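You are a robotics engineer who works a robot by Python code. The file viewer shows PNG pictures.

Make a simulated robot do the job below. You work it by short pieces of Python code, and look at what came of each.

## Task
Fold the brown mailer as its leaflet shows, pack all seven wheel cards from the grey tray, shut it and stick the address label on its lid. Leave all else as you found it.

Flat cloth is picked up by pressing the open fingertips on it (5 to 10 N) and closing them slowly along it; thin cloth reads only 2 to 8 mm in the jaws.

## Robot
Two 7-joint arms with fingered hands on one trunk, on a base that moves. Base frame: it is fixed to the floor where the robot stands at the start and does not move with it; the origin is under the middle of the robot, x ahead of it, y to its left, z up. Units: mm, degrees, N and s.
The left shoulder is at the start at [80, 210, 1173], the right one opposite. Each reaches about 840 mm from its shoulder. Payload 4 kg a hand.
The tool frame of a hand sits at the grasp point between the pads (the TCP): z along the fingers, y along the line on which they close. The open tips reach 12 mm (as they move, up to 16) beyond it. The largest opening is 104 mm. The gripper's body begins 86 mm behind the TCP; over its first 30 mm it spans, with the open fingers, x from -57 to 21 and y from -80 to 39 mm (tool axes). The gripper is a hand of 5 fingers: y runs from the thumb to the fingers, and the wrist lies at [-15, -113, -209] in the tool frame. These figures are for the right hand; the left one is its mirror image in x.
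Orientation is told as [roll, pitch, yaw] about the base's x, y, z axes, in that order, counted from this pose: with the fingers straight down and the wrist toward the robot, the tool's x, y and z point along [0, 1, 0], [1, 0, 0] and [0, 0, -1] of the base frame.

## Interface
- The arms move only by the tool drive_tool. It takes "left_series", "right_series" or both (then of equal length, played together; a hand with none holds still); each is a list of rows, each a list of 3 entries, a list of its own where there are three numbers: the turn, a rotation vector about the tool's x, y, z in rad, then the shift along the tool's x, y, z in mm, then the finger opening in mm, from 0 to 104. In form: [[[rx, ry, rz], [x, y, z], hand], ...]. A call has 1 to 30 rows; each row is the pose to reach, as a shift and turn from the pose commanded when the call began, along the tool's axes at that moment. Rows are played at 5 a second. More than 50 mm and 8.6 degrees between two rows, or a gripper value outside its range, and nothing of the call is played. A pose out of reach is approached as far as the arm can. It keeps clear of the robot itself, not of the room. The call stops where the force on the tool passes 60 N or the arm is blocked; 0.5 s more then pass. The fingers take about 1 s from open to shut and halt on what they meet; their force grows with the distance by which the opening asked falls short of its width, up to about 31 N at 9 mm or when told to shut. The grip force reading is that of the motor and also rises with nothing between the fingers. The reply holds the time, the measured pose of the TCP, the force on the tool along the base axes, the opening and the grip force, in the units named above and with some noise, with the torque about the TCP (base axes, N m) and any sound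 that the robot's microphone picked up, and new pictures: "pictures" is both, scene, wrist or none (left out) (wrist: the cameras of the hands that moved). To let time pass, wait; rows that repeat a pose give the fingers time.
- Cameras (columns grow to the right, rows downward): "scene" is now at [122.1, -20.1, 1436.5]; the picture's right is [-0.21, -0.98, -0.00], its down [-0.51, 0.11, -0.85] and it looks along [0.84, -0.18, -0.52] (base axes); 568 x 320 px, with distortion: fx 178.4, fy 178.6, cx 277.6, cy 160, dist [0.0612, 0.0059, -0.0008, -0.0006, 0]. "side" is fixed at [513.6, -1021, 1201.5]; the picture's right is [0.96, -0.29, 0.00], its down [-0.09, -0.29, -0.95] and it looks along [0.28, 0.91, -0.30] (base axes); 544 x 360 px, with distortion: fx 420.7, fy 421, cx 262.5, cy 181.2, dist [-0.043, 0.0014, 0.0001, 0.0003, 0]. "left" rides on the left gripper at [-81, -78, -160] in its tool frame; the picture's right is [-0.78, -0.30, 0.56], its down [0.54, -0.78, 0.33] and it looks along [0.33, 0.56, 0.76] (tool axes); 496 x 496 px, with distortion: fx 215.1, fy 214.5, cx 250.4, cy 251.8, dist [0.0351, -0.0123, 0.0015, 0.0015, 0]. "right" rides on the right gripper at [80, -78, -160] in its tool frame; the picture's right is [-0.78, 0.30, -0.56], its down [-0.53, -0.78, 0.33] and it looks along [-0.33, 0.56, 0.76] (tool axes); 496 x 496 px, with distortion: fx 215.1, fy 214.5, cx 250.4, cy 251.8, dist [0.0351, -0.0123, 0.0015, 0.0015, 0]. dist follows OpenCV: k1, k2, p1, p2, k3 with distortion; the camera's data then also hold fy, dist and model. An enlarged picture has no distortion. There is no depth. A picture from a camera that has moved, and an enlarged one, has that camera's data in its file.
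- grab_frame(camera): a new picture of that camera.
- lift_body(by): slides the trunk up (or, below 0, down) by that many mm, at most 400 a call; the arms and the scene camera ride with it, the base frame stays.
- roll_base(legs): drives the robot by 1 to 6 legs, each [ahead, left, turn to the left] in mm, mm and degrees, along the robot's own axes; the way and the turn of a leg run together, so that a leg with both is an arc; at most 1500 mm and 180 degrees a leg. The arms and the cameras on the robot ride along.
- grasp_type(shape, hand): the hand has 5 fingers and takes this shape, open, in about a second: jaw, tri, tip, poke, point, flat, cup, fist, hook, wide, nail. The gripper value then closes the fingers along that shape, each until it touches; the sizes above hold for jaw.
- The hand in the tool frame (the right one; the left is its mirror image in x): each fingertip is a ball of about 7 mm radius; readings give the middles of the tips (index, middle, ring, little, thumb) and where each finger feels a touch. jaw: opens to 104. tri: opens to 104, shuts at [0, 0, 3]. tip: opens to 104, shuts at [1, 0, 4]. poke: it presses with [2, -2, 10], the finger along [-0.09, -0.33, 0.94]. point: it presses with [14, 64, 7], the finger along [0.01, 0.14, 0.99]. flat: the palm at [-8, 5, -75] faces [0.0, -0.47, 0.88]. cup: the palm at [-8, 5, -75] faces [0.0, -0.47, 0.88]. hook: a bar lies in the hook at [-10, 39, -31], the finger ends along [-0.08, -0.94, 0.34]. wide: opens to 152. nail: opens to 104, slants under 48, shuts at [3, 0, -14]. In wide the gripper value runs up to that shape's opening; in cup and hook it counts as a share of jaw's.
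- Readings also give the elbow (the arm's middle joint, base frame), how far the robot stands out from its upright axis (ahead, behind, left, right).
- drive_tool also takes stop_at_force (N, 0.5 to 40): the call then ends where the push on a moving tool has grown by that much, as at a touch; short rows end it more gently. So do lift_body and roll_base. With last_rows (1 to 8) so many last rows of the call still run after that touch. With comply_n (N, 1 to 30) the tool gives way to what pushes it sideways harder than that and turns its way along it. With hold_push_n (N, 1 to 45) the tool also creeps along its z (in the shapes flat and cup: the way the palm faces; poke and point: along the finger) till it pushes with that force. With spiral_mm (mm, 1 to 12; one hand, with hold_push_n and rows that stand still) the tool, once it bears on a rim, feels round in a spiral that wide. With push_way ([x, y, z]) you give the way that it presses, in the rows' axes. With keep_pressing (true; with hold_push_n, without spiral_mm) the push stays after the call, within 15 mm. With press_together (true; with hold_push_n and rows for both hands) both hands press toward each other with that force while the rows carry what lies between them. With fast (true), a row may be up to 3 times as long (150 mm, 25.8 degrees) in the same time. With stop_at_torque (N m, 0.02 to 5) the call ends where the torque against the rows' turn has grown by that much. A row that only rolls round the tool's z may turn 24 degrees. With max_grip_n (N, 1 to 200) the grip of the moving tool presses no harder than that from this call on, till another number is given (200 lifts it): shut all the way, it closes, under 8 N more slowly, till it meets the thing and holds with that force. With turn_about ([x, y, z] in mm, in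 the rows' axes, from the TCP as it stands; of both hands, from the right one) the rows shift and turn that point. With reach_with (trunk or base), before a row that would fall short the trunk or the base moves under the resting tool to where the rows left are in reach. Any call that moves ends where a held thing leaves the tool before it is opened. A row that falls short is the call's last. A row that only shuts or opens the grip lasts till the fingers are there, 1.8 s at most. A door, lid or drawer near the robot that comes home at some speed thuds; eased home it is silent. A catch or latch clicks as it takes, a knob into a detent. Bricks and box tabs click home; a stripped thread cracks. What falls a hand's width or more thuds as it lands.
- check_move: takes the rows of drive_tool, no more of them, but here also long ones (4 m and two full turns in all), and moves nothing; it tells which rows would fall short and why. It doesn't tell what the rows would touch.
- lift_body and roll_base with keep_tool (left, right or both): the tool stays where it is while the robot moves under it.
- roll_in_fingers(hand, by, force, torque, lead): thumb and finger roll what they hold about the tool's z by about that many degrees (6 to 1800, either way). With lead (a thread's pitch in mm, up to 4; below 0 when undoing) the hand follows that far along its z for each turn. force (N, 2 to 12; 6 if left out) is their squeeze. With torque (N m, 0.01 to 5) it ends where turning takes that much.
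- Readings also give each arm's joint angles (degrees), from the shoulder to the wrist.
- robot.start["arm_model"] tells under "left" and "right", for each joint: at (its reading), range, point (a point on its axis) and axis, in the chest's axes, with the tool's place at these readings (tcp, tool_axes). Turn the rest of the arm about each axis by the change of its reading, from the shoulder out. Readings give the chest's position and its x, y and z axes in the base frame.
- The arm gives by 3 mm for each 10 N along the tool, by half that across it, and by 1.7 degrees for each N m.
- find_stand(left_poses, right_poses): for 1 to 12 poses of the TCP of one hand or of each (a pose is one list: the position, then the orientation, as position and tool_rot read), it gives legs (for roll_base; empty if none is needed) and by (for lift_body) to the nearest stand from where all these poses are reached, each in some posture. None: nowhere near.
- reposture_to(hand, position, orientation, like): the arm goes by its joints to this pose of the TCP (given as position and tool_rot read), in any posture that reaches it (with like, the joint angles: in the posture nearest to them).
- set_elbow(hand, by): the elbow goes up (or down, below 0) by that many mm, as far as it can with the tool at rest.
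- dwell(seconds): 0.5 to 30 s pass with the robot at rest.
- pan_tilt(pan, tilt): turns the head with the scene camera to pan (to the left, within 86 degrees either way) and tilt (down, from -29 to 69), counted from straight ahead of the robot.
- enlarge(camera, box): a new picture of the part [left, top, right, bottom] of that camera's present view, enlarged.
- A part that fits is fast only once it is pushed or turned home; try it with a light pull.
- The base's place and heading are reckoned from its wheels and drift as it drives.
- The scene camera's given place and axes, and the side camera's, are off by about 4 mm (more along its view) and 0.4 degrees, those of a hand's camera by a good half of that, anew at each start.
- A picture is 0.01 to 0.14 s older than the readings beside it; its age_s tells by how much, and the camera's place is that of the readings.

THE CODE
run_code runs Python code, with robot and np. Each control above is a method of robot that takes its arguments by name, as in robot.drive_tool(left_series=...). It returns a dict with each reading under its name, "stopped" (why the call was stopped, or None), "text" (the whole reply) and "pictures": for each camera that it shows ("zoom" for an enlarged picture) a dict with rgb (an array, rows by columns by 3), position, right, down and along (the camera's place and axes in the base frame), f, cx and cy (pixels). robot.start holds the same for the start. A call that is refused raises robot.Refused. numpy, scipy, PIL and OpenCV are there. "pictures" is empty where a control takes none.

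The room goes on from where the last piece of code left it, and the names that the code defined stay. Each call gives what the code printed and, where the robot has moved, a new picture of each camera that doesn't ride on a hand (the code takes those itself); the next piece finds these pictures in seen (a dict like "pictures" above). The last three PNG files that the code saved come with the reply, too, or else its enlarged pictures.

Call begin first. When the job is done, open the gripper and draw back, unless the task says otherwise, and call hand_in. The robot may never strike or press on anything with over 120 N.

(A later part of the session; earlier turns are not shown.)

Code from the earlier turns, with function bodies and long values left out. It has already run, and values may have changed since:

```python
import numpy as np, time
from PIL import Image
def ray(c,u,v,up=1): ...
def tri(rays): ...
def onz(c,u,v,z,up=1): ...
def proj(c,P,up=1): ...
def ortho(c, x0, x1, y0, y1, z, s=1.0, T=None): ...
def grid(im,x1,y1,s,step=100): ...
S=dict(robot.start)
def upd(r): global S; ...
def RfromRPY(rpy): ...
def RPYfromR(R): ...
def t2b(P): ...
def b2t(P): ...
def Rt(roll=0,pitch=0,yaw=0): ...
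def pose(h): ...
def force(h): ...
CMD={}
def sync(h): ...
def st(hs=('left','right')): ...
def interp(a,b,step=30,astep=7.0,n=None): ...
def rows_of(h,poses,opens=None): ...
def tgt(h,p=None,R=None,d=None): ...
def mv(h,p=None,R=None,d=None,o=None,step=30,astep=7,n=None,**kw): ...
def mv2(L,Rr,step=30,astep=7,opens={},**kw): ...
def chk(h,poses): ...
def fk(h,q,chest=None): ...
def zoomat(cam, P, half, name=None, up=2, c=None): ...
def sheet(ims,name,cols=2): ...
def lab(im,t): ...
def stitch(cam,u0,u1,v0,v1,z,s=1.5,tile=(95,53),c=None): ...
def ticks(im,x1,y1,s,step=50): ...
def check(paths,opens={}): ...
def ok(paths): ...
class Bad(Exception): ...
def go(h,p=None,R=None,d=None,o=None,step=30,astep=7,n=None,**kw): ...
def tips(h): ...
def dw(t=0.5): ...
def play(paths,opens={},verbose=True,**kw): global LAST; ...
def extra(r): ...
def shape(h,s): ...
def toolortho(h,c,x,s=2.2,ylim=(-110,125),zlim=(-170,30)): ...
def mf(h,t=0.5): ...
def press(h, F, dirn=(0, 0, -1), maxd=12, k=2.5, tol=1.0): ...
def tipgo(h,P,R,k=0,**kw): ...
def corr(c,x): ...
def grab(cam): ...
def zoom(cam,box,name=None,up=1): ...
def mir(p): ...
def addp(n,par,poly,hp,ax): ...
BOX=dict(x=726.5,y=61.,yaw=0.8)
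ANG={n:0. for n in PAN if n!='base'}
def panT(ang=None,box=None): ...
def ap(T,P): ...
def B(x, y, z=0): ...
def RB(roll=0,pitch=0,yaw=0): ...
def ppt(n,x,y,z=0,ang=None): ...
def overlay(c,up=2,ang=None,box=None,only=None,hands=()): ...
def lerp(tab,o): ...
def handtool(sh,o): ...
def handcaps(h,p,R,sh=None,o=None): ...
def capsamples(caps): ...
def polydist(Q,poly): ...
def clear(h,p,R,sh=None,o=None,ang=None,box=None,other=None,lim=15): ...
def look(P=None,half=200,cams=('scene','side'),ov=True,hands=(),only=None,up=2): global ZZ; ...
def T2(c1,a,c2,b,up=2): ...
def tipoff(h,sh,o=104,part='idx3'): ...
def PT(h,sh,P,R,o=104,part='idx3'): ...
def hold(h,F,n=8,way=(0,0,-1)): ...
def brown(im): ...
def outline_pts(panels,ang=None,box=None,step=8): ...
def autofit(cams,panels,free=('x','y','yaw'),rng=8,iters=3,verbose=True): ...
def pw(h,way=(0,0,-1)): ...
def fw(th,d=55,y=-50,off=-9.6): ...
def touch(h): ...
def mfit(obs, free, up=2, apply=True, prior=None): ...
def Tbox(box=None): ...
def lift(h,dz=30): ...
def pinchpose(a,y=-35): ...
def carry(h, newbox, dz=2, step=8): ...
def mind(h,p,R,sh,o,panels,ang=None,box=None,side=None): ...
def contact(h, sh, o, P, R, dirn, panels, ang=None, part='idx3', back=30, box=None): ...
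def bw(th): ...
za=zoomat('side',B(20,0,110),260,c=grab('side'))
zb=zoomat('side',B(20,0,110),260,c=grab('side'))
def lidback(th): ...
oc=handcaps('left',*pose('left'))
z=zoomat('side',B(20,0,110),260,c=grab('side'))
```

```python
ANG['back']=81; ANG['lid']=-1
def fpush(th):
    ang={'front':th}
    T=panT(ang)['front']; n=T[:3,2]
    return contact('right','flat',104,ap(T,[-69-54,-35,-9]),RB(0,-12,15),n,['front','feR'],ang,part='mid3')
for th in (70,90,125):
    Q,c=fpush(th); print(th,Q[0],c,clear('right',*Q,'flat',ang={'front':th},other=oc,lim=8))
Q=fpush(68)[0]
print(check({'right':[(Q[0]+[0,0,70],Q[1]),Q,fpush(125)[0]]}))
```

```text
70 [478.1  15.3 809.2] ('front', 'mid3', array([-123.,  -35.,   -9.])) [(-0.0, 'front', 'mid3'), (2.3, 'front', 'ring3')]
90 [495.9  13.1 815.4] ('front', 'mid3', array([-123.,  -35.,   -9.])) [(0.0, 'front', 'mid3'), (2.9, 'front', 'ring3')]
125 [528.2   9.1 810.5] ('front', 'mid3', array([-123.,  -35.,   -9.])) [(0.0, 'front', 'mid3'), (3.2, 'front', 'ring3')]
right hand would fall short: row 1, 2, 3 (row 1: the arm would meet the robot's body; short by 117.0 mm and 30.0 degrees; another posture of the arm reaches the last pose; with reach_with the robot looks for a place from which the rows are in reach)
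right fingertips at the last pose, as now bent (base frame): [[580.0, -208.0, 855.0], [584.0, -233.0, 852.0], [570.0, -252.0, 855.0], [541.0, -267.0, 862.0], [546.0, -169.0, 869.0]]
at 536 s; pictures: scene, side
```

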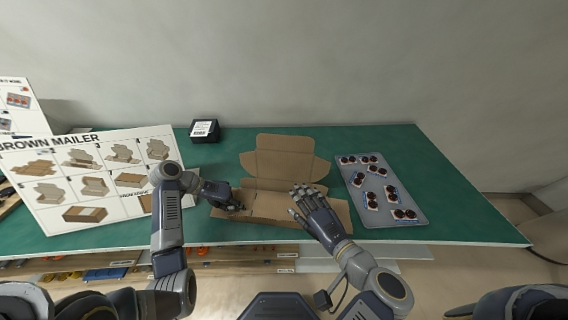

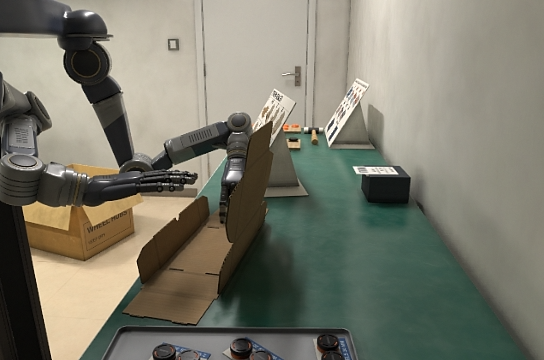

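```python
go('right',[690,-250,930],Rt(0,-24,60))
Q=bw(68)[0]
go('right',Q[0]+[0,-70,0],Q[1])
go('right',*Q,step=12)
def backtry(mx):
    for th in np.linspace(80,mx,5):
        go('right',*bw(th)[0],step=10,astep=3)
        print(round(th),mf('right'),touch('right'))
    za=zoomat('side',B(20,0,110),260,c=grab('side'))
    for th in (mx-15,mx-30,70): go('right',*bw(th)[0],step=12,astep=3)
    zb=zoomat('side',B(20,0,110),260,c=grab('side'))
    Image.fromarray(overlay(za,ang={'back':mx-7,'lid':5})).save('a.png');Image.fromarray(overlay(zb,ang={'back':88,'lid':0})).save('b.png')
    return za,zb
za,zb=backtry(118)
```

```text
80 [ 0.3 -0.1 -0.3] []
90 [0. 0. 0.] []
99 [ 0.6  0.1 -0.3] []
108 [ 0.9 -0.4 -0.1] ['idx']
118 [ 0.5 -0.3  0.2] ['idx']
at 553 s; pictures: scene, side, a.png, b.png
```

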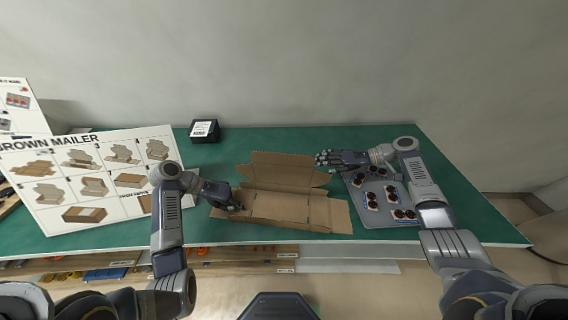

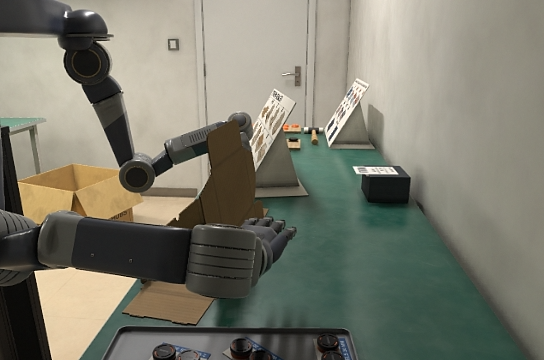

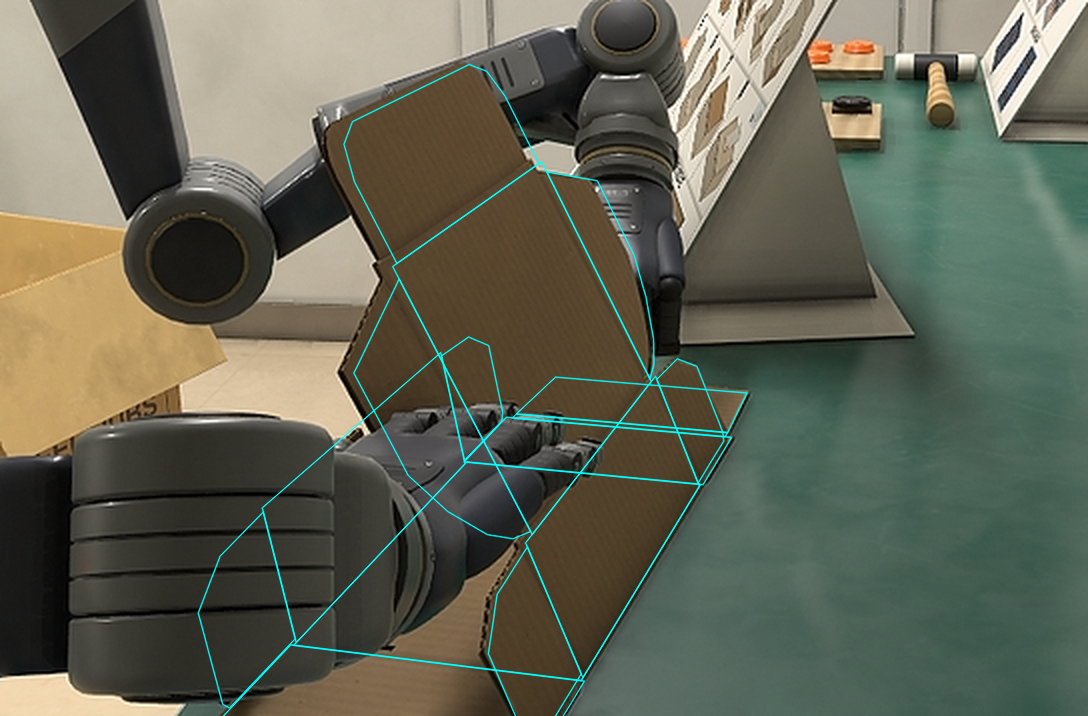

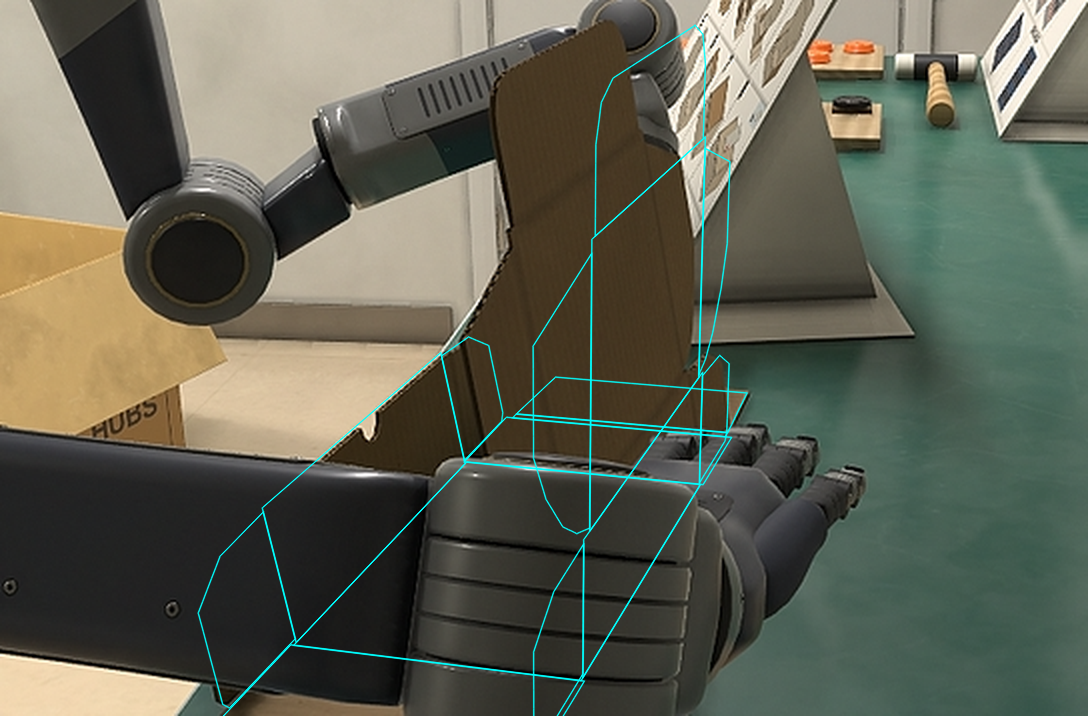

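```python
go('right',d=[0,-75,0])
go('right',[680,-250,940],Rt(0,-30,45))
go('right',lidback(116)[0][0]+[0,-60,0],lidback(116)[0][1])
go('right',*lidback(112)[0])
for th in (100,92,86,83):
    go('right',*lidback(th)[0],step=6)
go('right',*lidback(112)[0],step=12)
ANG.update(back=84,lid=-1)
look(B(20,0,100),270)
```

```text
! right off target by [-0.1  4.2 -3.4]
at 567 s; pictures: scene, side, a.png, b.png
```

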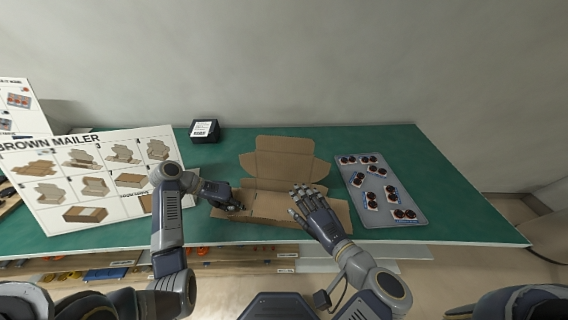

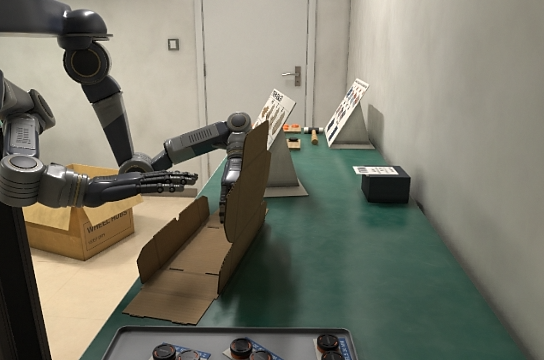

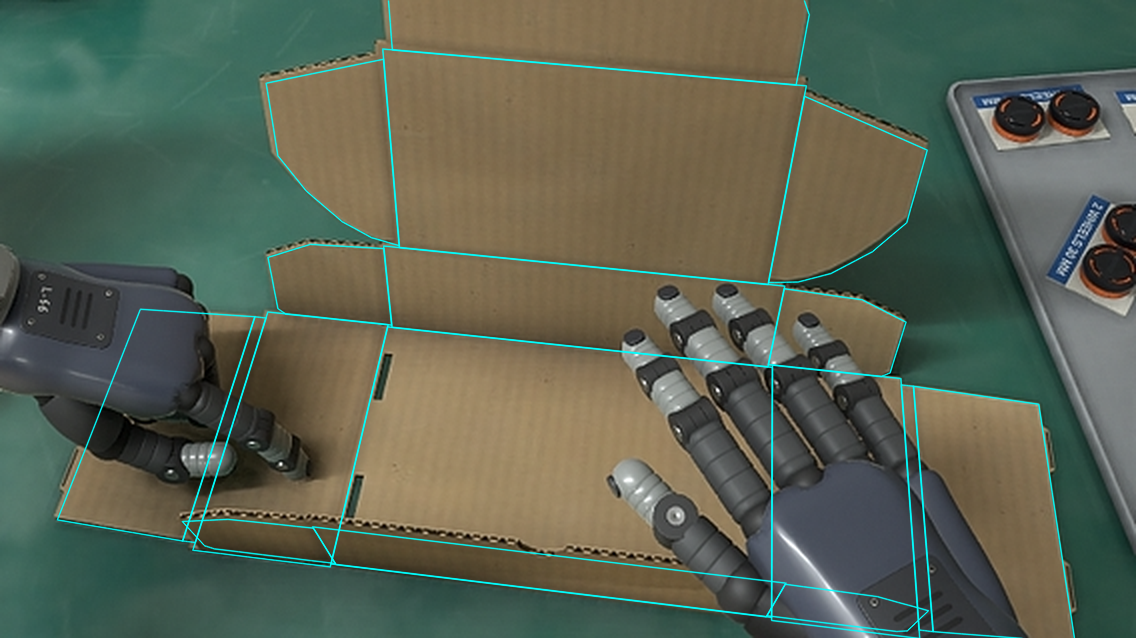

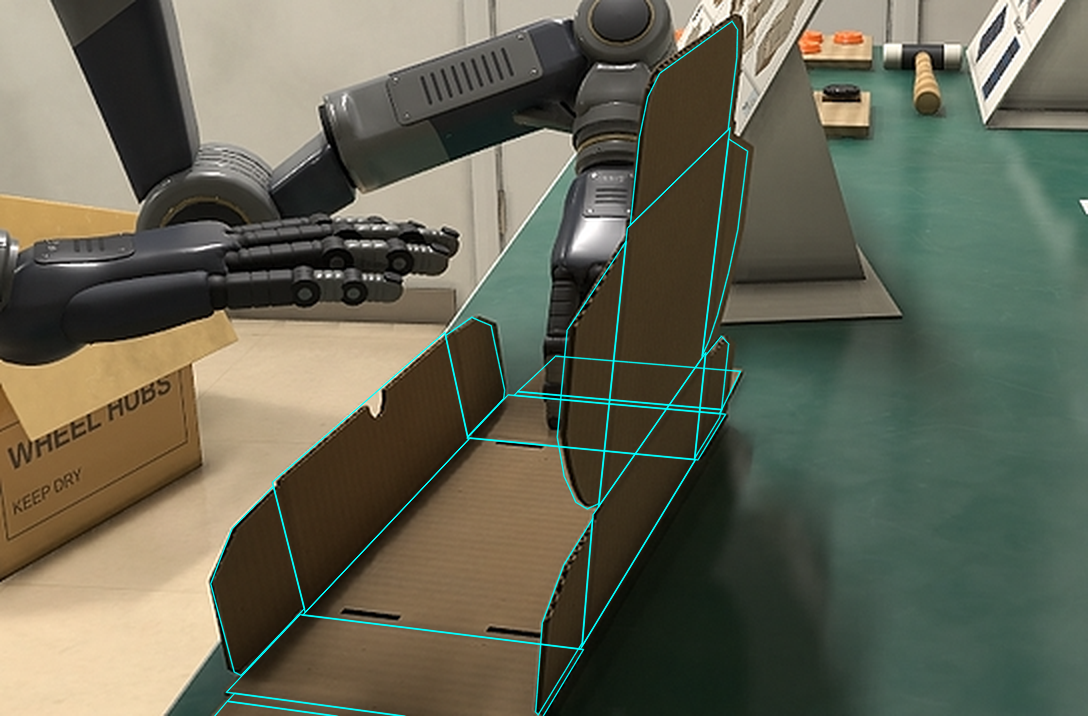

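```python
lift('left',40)
go('left',d=[0,0,70])
go('left',[660,200,950],Rt(0,-15,-40))
go('right',[640,-160,950],Rt(0,-20,35))
shape('right','point')
r=upd(robot.roll_base(legs=[[-55,0,0]])); extra(r); print(r['stopped'],b2t([*S['robot x, y, heading'][:2],0]),S['robot x, y, heading'][2]); dw(); sync('left'); sync('right')
st()
z=zoomat('scene',B(20,0,60),300,c=grab('scene')); z2=zoomat('side',B(20,0,60),300,c=grab('side'))
autofit([z],['siR','soR','siL'],rng=10,iters=4)
look(B(20,0,60),290)
```

```text
None [197.4  50.9   0. ] -22.8
L p [603.4 199.6 950.8] rpy [  0.2 -15.  -40.1] F [ 1.7 -0.1  0.1] w 96.0 gf 0.1 point q [ 45  15 -32 129  45 -97 -26] elb [316. 312. 878.]
R p [ 584.8 -161.   949.6] rpy [  0.2 -20.1  34.6] F [-0.2  0.3 -0.8] w 0.0 gf 0.1 point q [ 84  11 -53 131  58 -94 -35] elb [ 267. -202.  874.]
fit {'x': 677.1, 'y': 55.4, 'yaw': -7.6} n 42 med 0.74
at 578 s; pictures: scene, side, a.png, b.png
```

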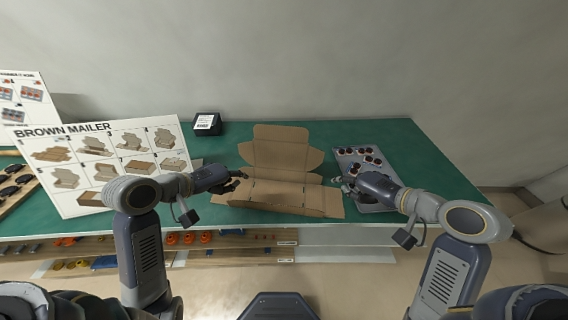

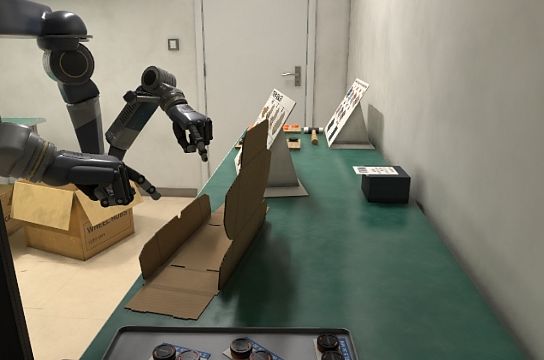

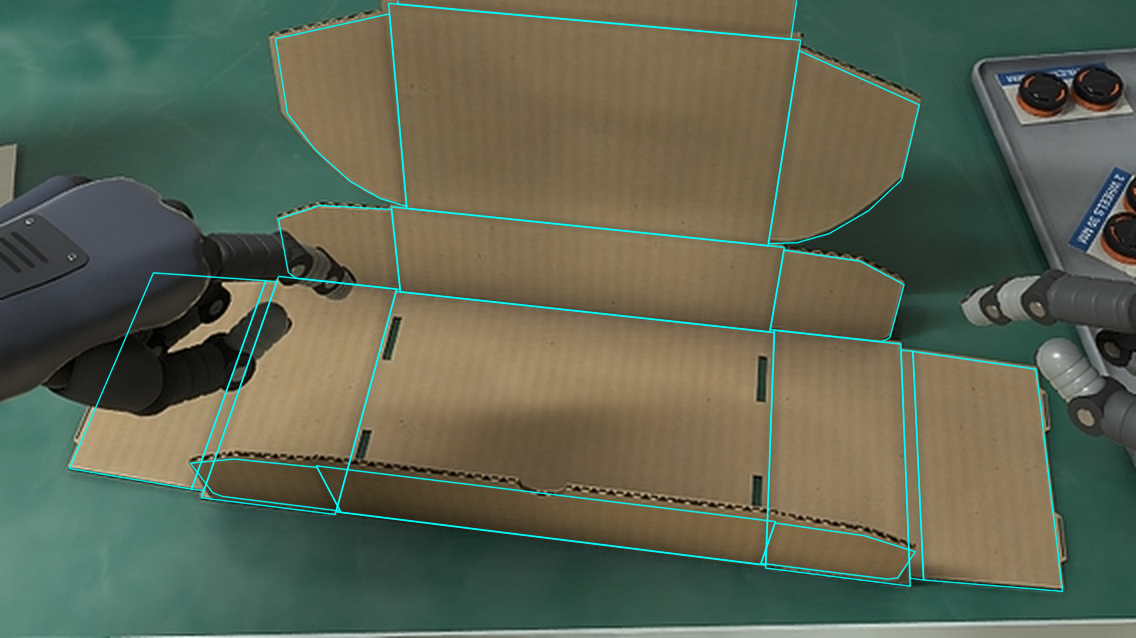

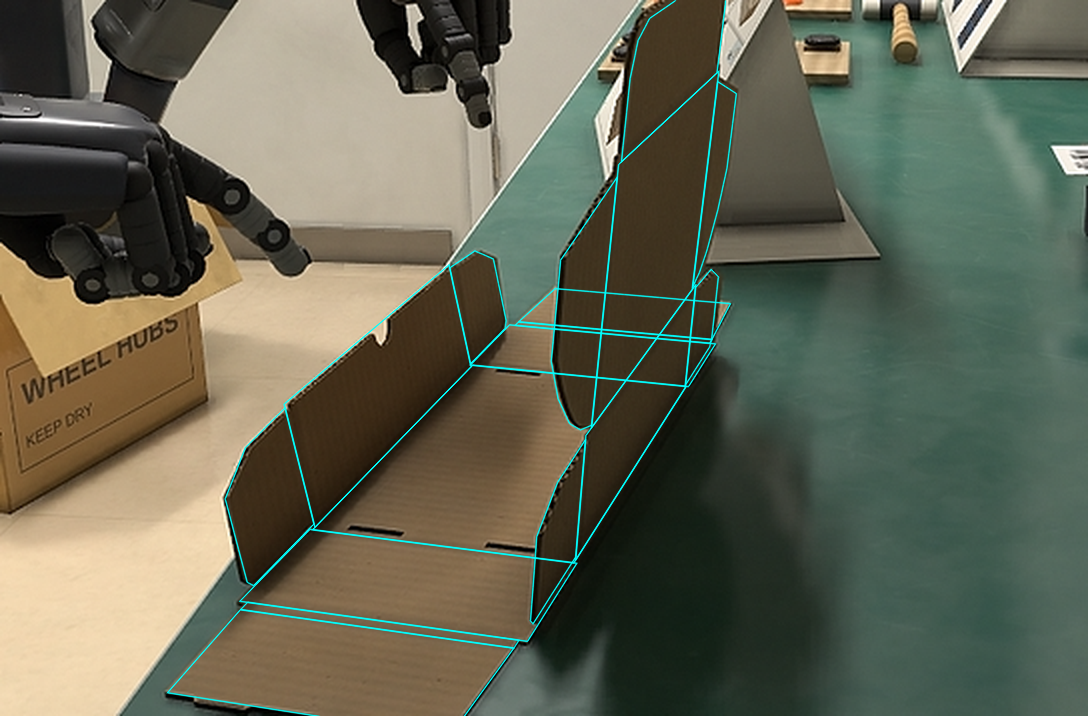

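```python
def ear(h,name,th,r=47,z=30,rpy=(0,-25,90),sh='point',extra_ang={}):
    sg=1 if name[-1]=='L' else -1; fx=-1 if name[0]=='f' else 1
    ang={name:th}; ang.update(extra_ang)
    T=panT(ang)[name]; n=T[:3,2]
    return contact(h,sh,104,ap(T,[fx*(69+z),sg*(105+r),-8.6]),RB(*rpy),n,[name],ang)
def report(h,Q,c,ang,sh='point',o=104,other=None,skip=(),lim=8):
    print('  ',Q[0],c,[x for x in clear(h,*Q,sh,o,ang=ang,other=other,lim=lim) if x[1] not in skip])
Lh=PT('left','point',B(-5,25,10.1),RB(0,0,-70))
print(clear('left',Lh[0]+[0,0,-3],Lh[1],'point',lim=10)); oc=handcaps('left',*Lh)
def beR(th): return ear('right','beR',th,r=48,z=30,rpy=(0,np.interp(th,[0,80,125],[-22,-26,-32]),np.interp(th,[0,60,125],[92,100,100])))
def feR(th): return ear('right','feR',th,r=48,z=32,rpy=(0,-20,np.interp(th,[0,60,125],[25,60,75])))
for th in (-5,20,45,70,90,110,125):
    Q,c=beR(th); print(th,end=''); report('right',Q,c,{'beR':th},other=oc,skip=('beR',))
print(check({'right':[beR(t)[0] for t in (-5,45,90,125)]}))
for th in (-5,20,45,70,90,110,125):
    Q,c=feR(th); print(th,end=''); report('right',Q,c,{'feR':th},other=oc,skip=('feR',))
print(check({'right':[feR(t)[0] for t in (-5,45,90,125)]}))
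```

```text
[(-3.0, 'base', 'idx3'), (0.1, 'table', 'idx3')]
-5   [ 751.6 -165.7  806.7] ('beR', 'idx2', array([ 118., -168.,  -10.])) [(19.9, 'tray', 'th1')]
20   [ 731.9 -162.9  808. ] ('beR', 'idx3', array([  99., -153.,   -9.])) [(22.2, 'tray', 'th1')]
45   [ 717.  -151.1  808.8] ('beR', 'idx3', array([  99., -153.,   -9.])) []
70   [ 706.9 -132.7  809.1] ('beR', 'idx3', array([  99., -153.,   -9.])) []
90   [ 703.3 -115.2  807.9] ('beR', 'idx3', array([  99., -153.,   -9.])) []
110   [705.4 -97.1 805.4] ('beR', 'idx3', array([  99., -153.,   -9.])) []
125   [710.7 -84.4 803.1] ('beR', 'idx3', array([  99., -153.,   -9.])) [(6.4, 'lfR', 'ring1'), (6.9, 'lfR', 'mid1')]
every row is in reach
right fingertips at the last pose, as now bent (base frame): [[629.0, -297.0, 837.0], [620.0, -389.0, 848.0], [633.0, -400.0, 852.0], [643.0, -406.0, 855.0], [612.0, -335.0, 843.0]]
-5   [ 519.3 -115.4  809.8] ('feR', 'idx3', array([-101., -153.,   -9.])) []
20   [ 547.2 -128.9  813.3] ('feR', 'idx3', array([-101., -153.,   -9.])) []
45   [ 579.2 -133.3  816.5] ('feR', 'idx3', array([-101., -153.,   -9.])) []
70   [ 605.6 -125.   818.9] ('feR', 'idx3', array([-101., -153.,   -9.])) []
90   [ 618.1 -111.6  819.8] ('feR', 'idx3', array([-101., -153.,   -9.])) []
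110   [625.1 -96.1 819.8] ('feR', 'idx3', array([-101., -153.,   -9.])) []
125   [626.6 -84.2 819.2] ('feR', 'idx3', array([-101., -153.,   -9.])) []
every row is in reach
right fingertips at the last pose, as now bent (base frame): [[579.0, -268.0, 841.0], [535.0, -345.0, 871.0], [542.0, -359.0, 876.0], [549.0, -368.0, 879.0], [549.0, -293.0, 856.0]]
at 578 s; pictures: scene, side
```

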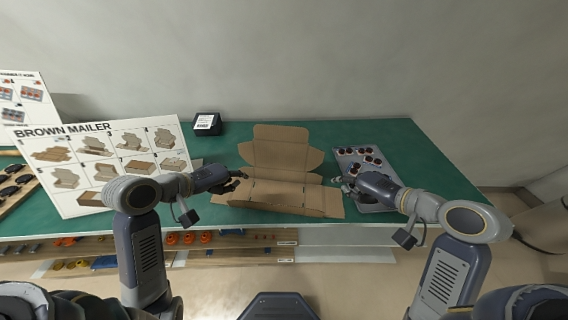

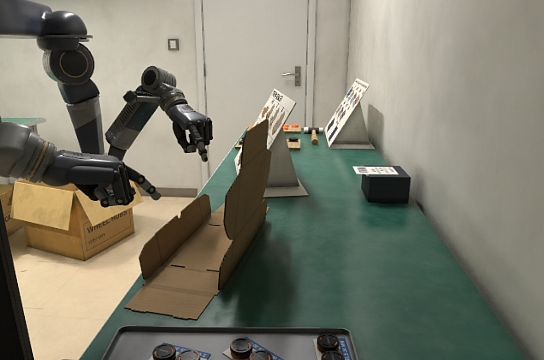

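```python
def other_of(h):
    o='left' if h=='right' else 'right'; return handcaps(o,*pose(o))
def tr(h,p=None,R=None,d=None,margin=4,step=30,astep=7,o=None,**kw):
    # transit with a clearance test on the model
    T=tgt(h,p,R,d); oc=other_of(h)
    for q in interp(CMD[h],T,8,4):
        c=clear(h,*q,o=o,other=oc,lim=margin)
        c=[x for x in c if x[0]<(margin if not x[1].startswith('other') and x[1] not in('leaflet','wall','disp') else 15)]
        if c: print('CLEAR',q[0],c[:4]); raise Bad('clearance')
    return go(h,T[0],T[1],step=step,astep=astep,o=o,**kw)
def put(h,Q,F=16,up=7):
    go(h,Q[0]+[0,0,up],Q[1],step=15)
    go(h,Q[0]+[0,0,-6],step=2,stop_at_force=2,verbose=False)
    hold(h,F)
def unhold(h,dz=30):
    hold(h,3,n=6); lift(h,dz)
tr('left',Lh[0]+[0,0,110],Lh[1])
tr('left',Lh[0]+[0,0,20],Lh[1])
put('left',Lh,17)
Q=feR(-12)[0]
tr('right',Q[0]+[0,-10,110],Q[1])
tr('right',*Q)
for th in (5,25,45,65,85,100,113,125):
    go('right',*feR(th)[0],step=6,astep=4); print(th,force('right'),touch('right'))
ANG['feR']=125
z=zoomat('scene',B(0,-90,30),150,c=grab('scene')); Image.fromarray(overlay(z)).save('a.png')
for th in (105,85,65): go('right',*feR(th)[0],step=10,astep=4)
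ANG['feR']=85
z=zoomat('scene',B(0,-90,30),150,c=grab('scene')); Image.fromarray(overlay(z)).save('b.png')
```

```text
hold left [-1.8  4.  17.1] [678.1  79.3 808.2]
CHECK: right hand would fall short: row 3 (row 3: the arm would meet the robot's body; short by 29.0 mm and 6.0 degrees; the last pose is in reach with the trunk moved by 50.0 mm; with reach_with the robot looks for a place from which the rows are in reach)
right fingertips at the last pose, as now bent (base frame): [[488.0, -303.0, 941.0], [400.0, -319.0, 970.0], [394.0, -333.0, 975.0], [392.0, -345.0, 979.0], [449.0, -296.0, 955.0]]
Traceback (most recent call last):
  File "code61", line 22, in <module>
    tr('right',Q[0]+[0,-10,110],Q[1])
    ~~^^^^^^^^^^^^^^^^^^^^^^^^^^^^^^^
  File "code61", line 11, in tr
    return go(h,T[0],T[1],step=step,astep=astep,o=o,**kw)
  File "code12", line 19, in go
    if not ok({h:path}): raise Bad('unreachable')
                         ^^^^^^^^^^^^^^^^^^^^^^^^
Bad: unreachable
at 586 s; pictures: scene, side
```

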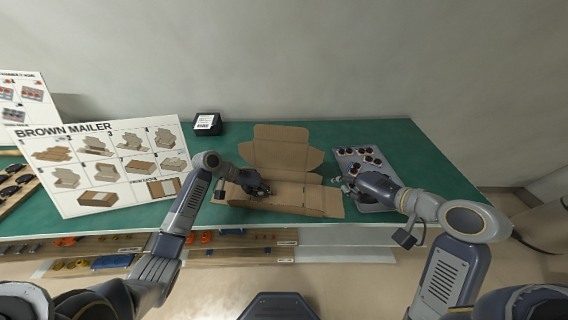

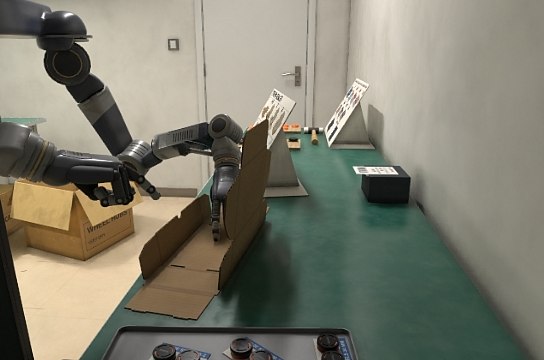

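```python
tr('right',Q[0]+[25,-55,50],Q[1])
tr('right',Q[0]+[0,-45,5],Q[1])
tr('right',*Q,margin=2)
for th in (5,25,45,65,85,100,113,125):
    go('right',*feR(th)[0],step=6,astep=4); print(th,force('right'),touch('right'))
ANG['feR']=125
z=zoomat('scene',B(0,-90,30),150,c=grab('scene')); Image.fromarray(overlay(z)).save('a.png')
for th in (105,85,65): go('right',*feR(th)[0],step=10,astep=4)
ANG['feR']=85
z=zoomat('scene',B(0,-90,30),150,c=grab('scene')); Image.fromarray(overlay(z)).save('b.png')
```

```text
5 [ 0.9 -0.6 -0.4] []
25 [-0.5  0.7 -0.8] ['idx']
45 [-1.9 -2.4 -0.8] ['idx']
65 [-1.4 -1.   0.3] ['idx']
85 [-1.1 -1.9 -0.4] ['idx']
100 [-0.2 -0.5  0.5] ['idx']
113 [-0.1 -1.1 -0.8] ['idx']
125 [ 0.7 -1.1 -0.6] ['idx']
at 604 s; pictures: scene, side, a.png, b.png
```

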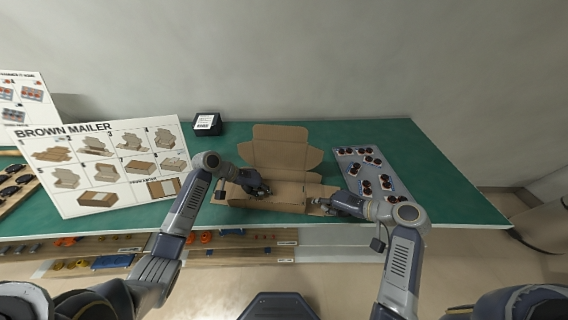

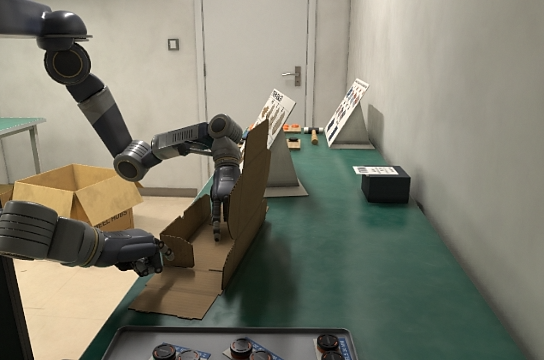

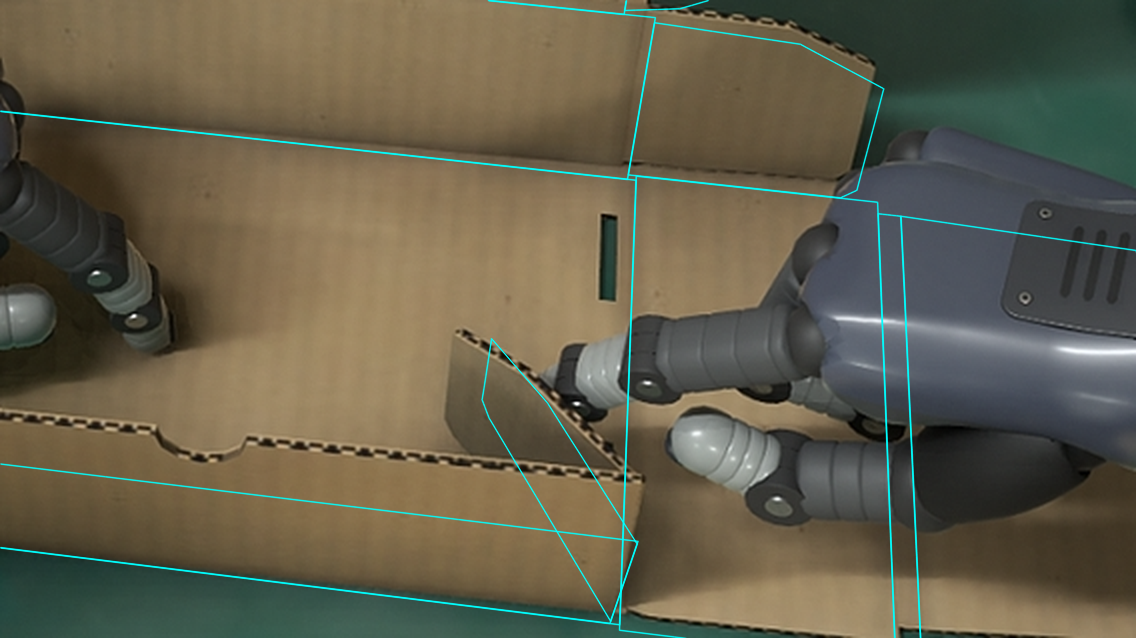

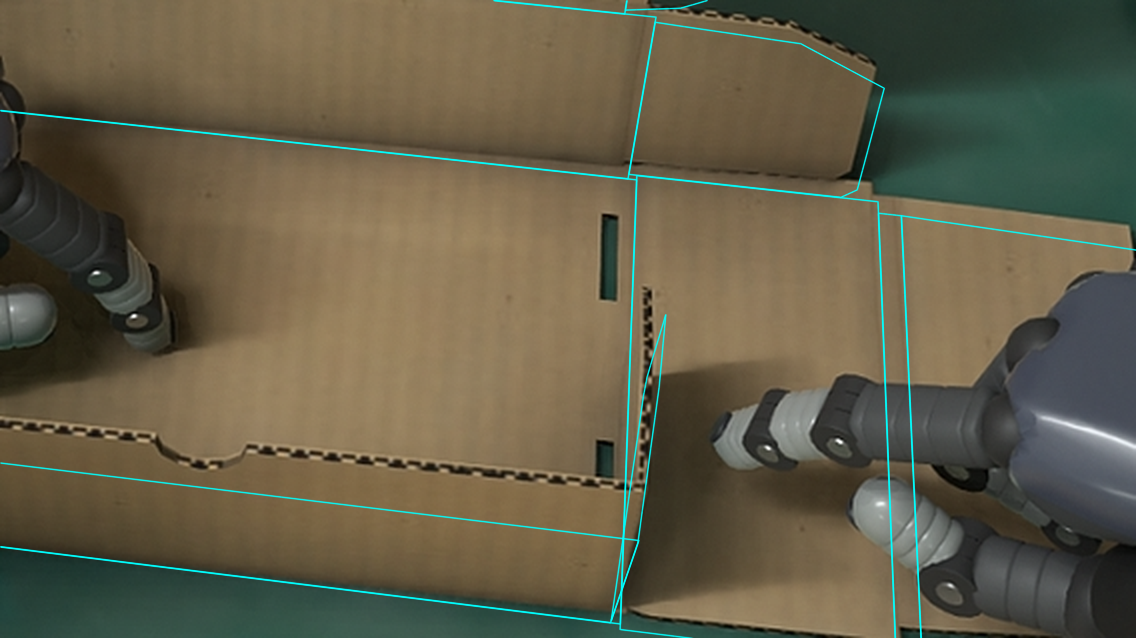

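```python
BOX.update(x=679.5,y=56.5,yaw=-6.3); ANG.update(front=90,feR=90)
tr('right',d=[0,-75,5],margin=2)
Q=beR(-14)[0]
tr('right',Q[0]+[-60,-60,25],Q[1])
tr('right',Q[0]+[0,-45,5],Q[1])
tr('right',*Q,margin=2)
for th in (5,25,45,65,85,100,113,123):
    if th==25: ANG['back']=89
    go('right',*beR(th)[0],step=6,astep=4); print(th,force('right'),touch('right'))
ANG['beR']=123
z=zoomat('scene',B(20,-90,50),150,c=grab('scene')); Image.fromarray(overlay(z)).save('a.png')
for th in (105,85,65): go('right',*beR(th)[0],step=10,astep=4)
ANG['beR']=88
z=zoomat('scene',B(20,-90,50),150,c=grab('scene')); Image.fromarray(overlay(z)).save('b.png')
```

```text
5 [0.3 0.4 0.3] []
25 [ 3.3 -0.4  0.6] ['idx']
45 [ 5.1 -5.5  1.9] ['idx']
65 [ 5.3 -9.9  1.1] ['idx']
85 [  5.6 -10.8   3.1] ['idx']
100 [  3.8 -13.6   6. ] ['idx']
113 [  0.  -14.3   3.4] ['idx']
123 [ -1.  -11.7  -0.4] ['idx']
at 620 s; pictures: scene, side, a.png, b.png
```

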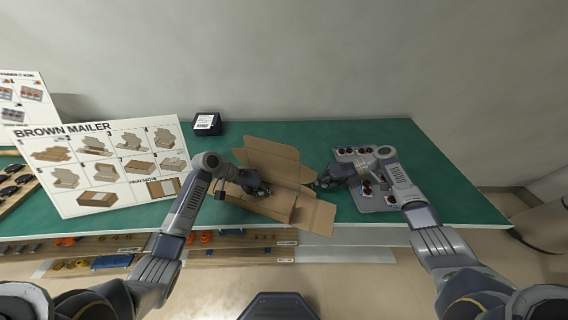

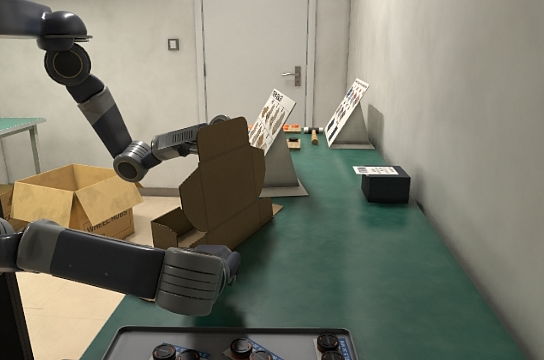

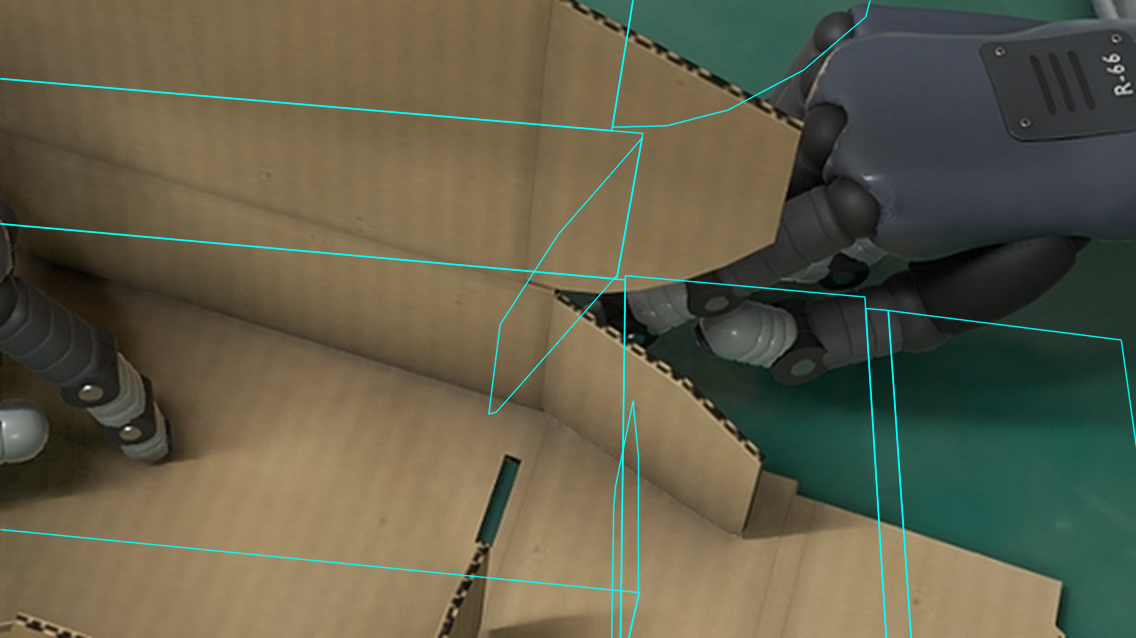

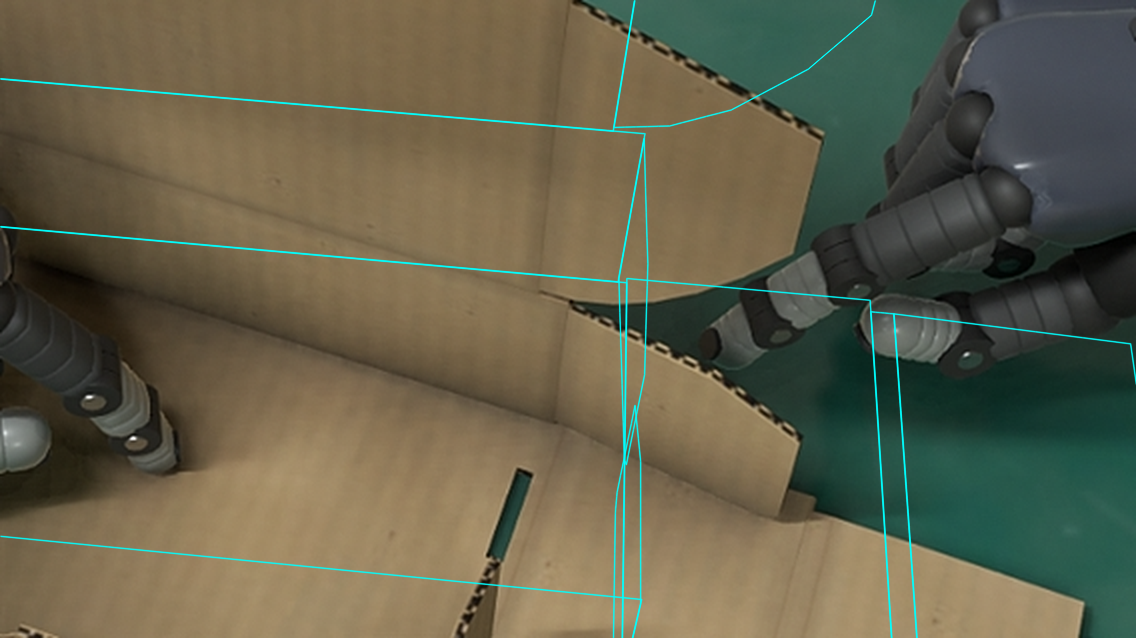

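```python
go('right',d=[10,-60,0],step=10)
go('right',d=[-20,-20,90])
go('right',[640,-260,950],Rt(0,-20,40))
BOX.update(x=665,y=62,yaw=-20); ANG.update(beR=10,back=97,lid=3)
z=zoomat('scene',B(20,0,60),300,c=grab('scene')); z2=zoomat('side',B(20,0,60),300,c=grab('side'))
autofit([z],['siR','soR','siL'],rng=14,iters=4)
look(B(20,0,60),290); st()
```

```text
numpy/_core/fromnumeric.py:3860: RuntimeWarning: Mean of empty slice.
  return _methods._mean(a, axis=axis, dtype=dtype,
numpy/_core/_methods.py:144: RuntimeWarning: invalid value encountered in scalar divide
  ret = ret.dtype.type(ret / rcount)
fit {'x': 771.4, 'y': 244.0, 'yaw': -32.9} n 0 med nan
L p [678.  139.1 804. ] rpy [ -0.1  -2.6 -77.2] F [ 2.2 -4.8 18.3] w 0.0 gf 0.0 point q [ 29  30 -41  83  55 -87 -59] elb [395. 338. 908.]
R p [ 639.9 -260.5  950.6] rpy [  0.1 -20.   39.8] F [ 0.5 -0.7  1. ] w 95.7 gf 0.1 point q [ 79  34 -46 105  76 -89 -44] elb [ 292. -315.  916.]
at 626 s; pictures: scene, side, a.png, b.png
```

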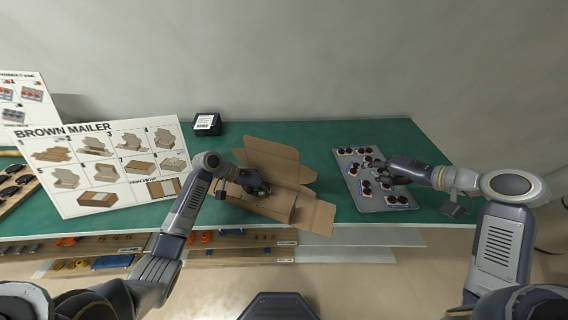

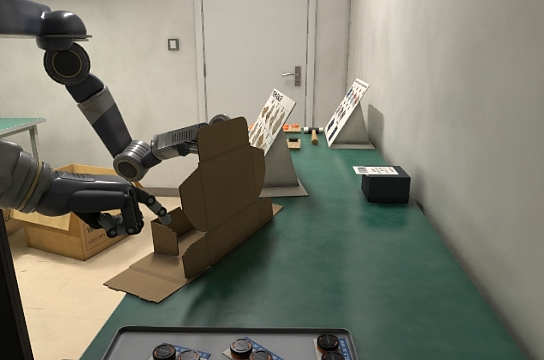

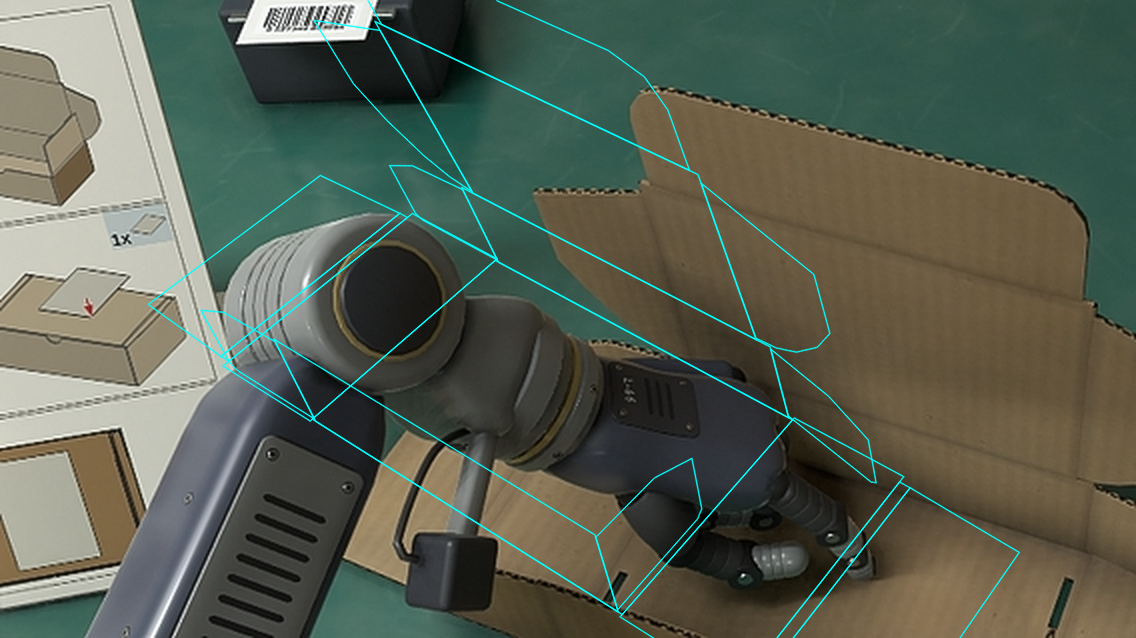

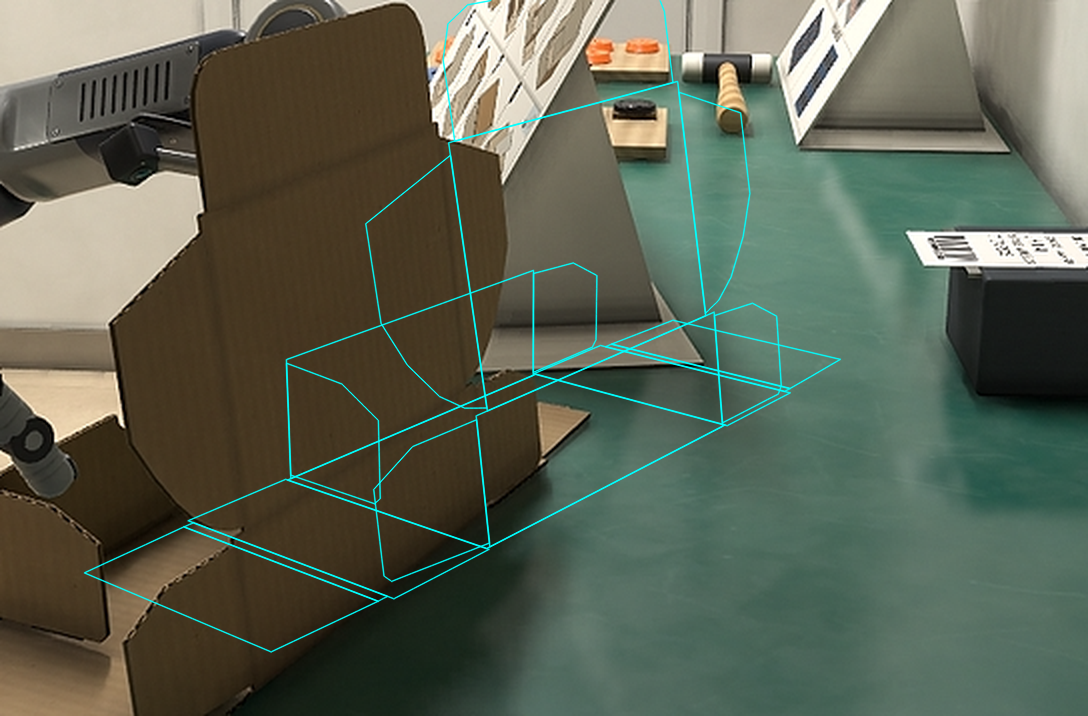

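```python
BOX.update(x=665,y=62,yaw=-20)
look(B(20,0,60),290,ov=False)
```

```text
at 626 s; pictures: a.png, b.png
```

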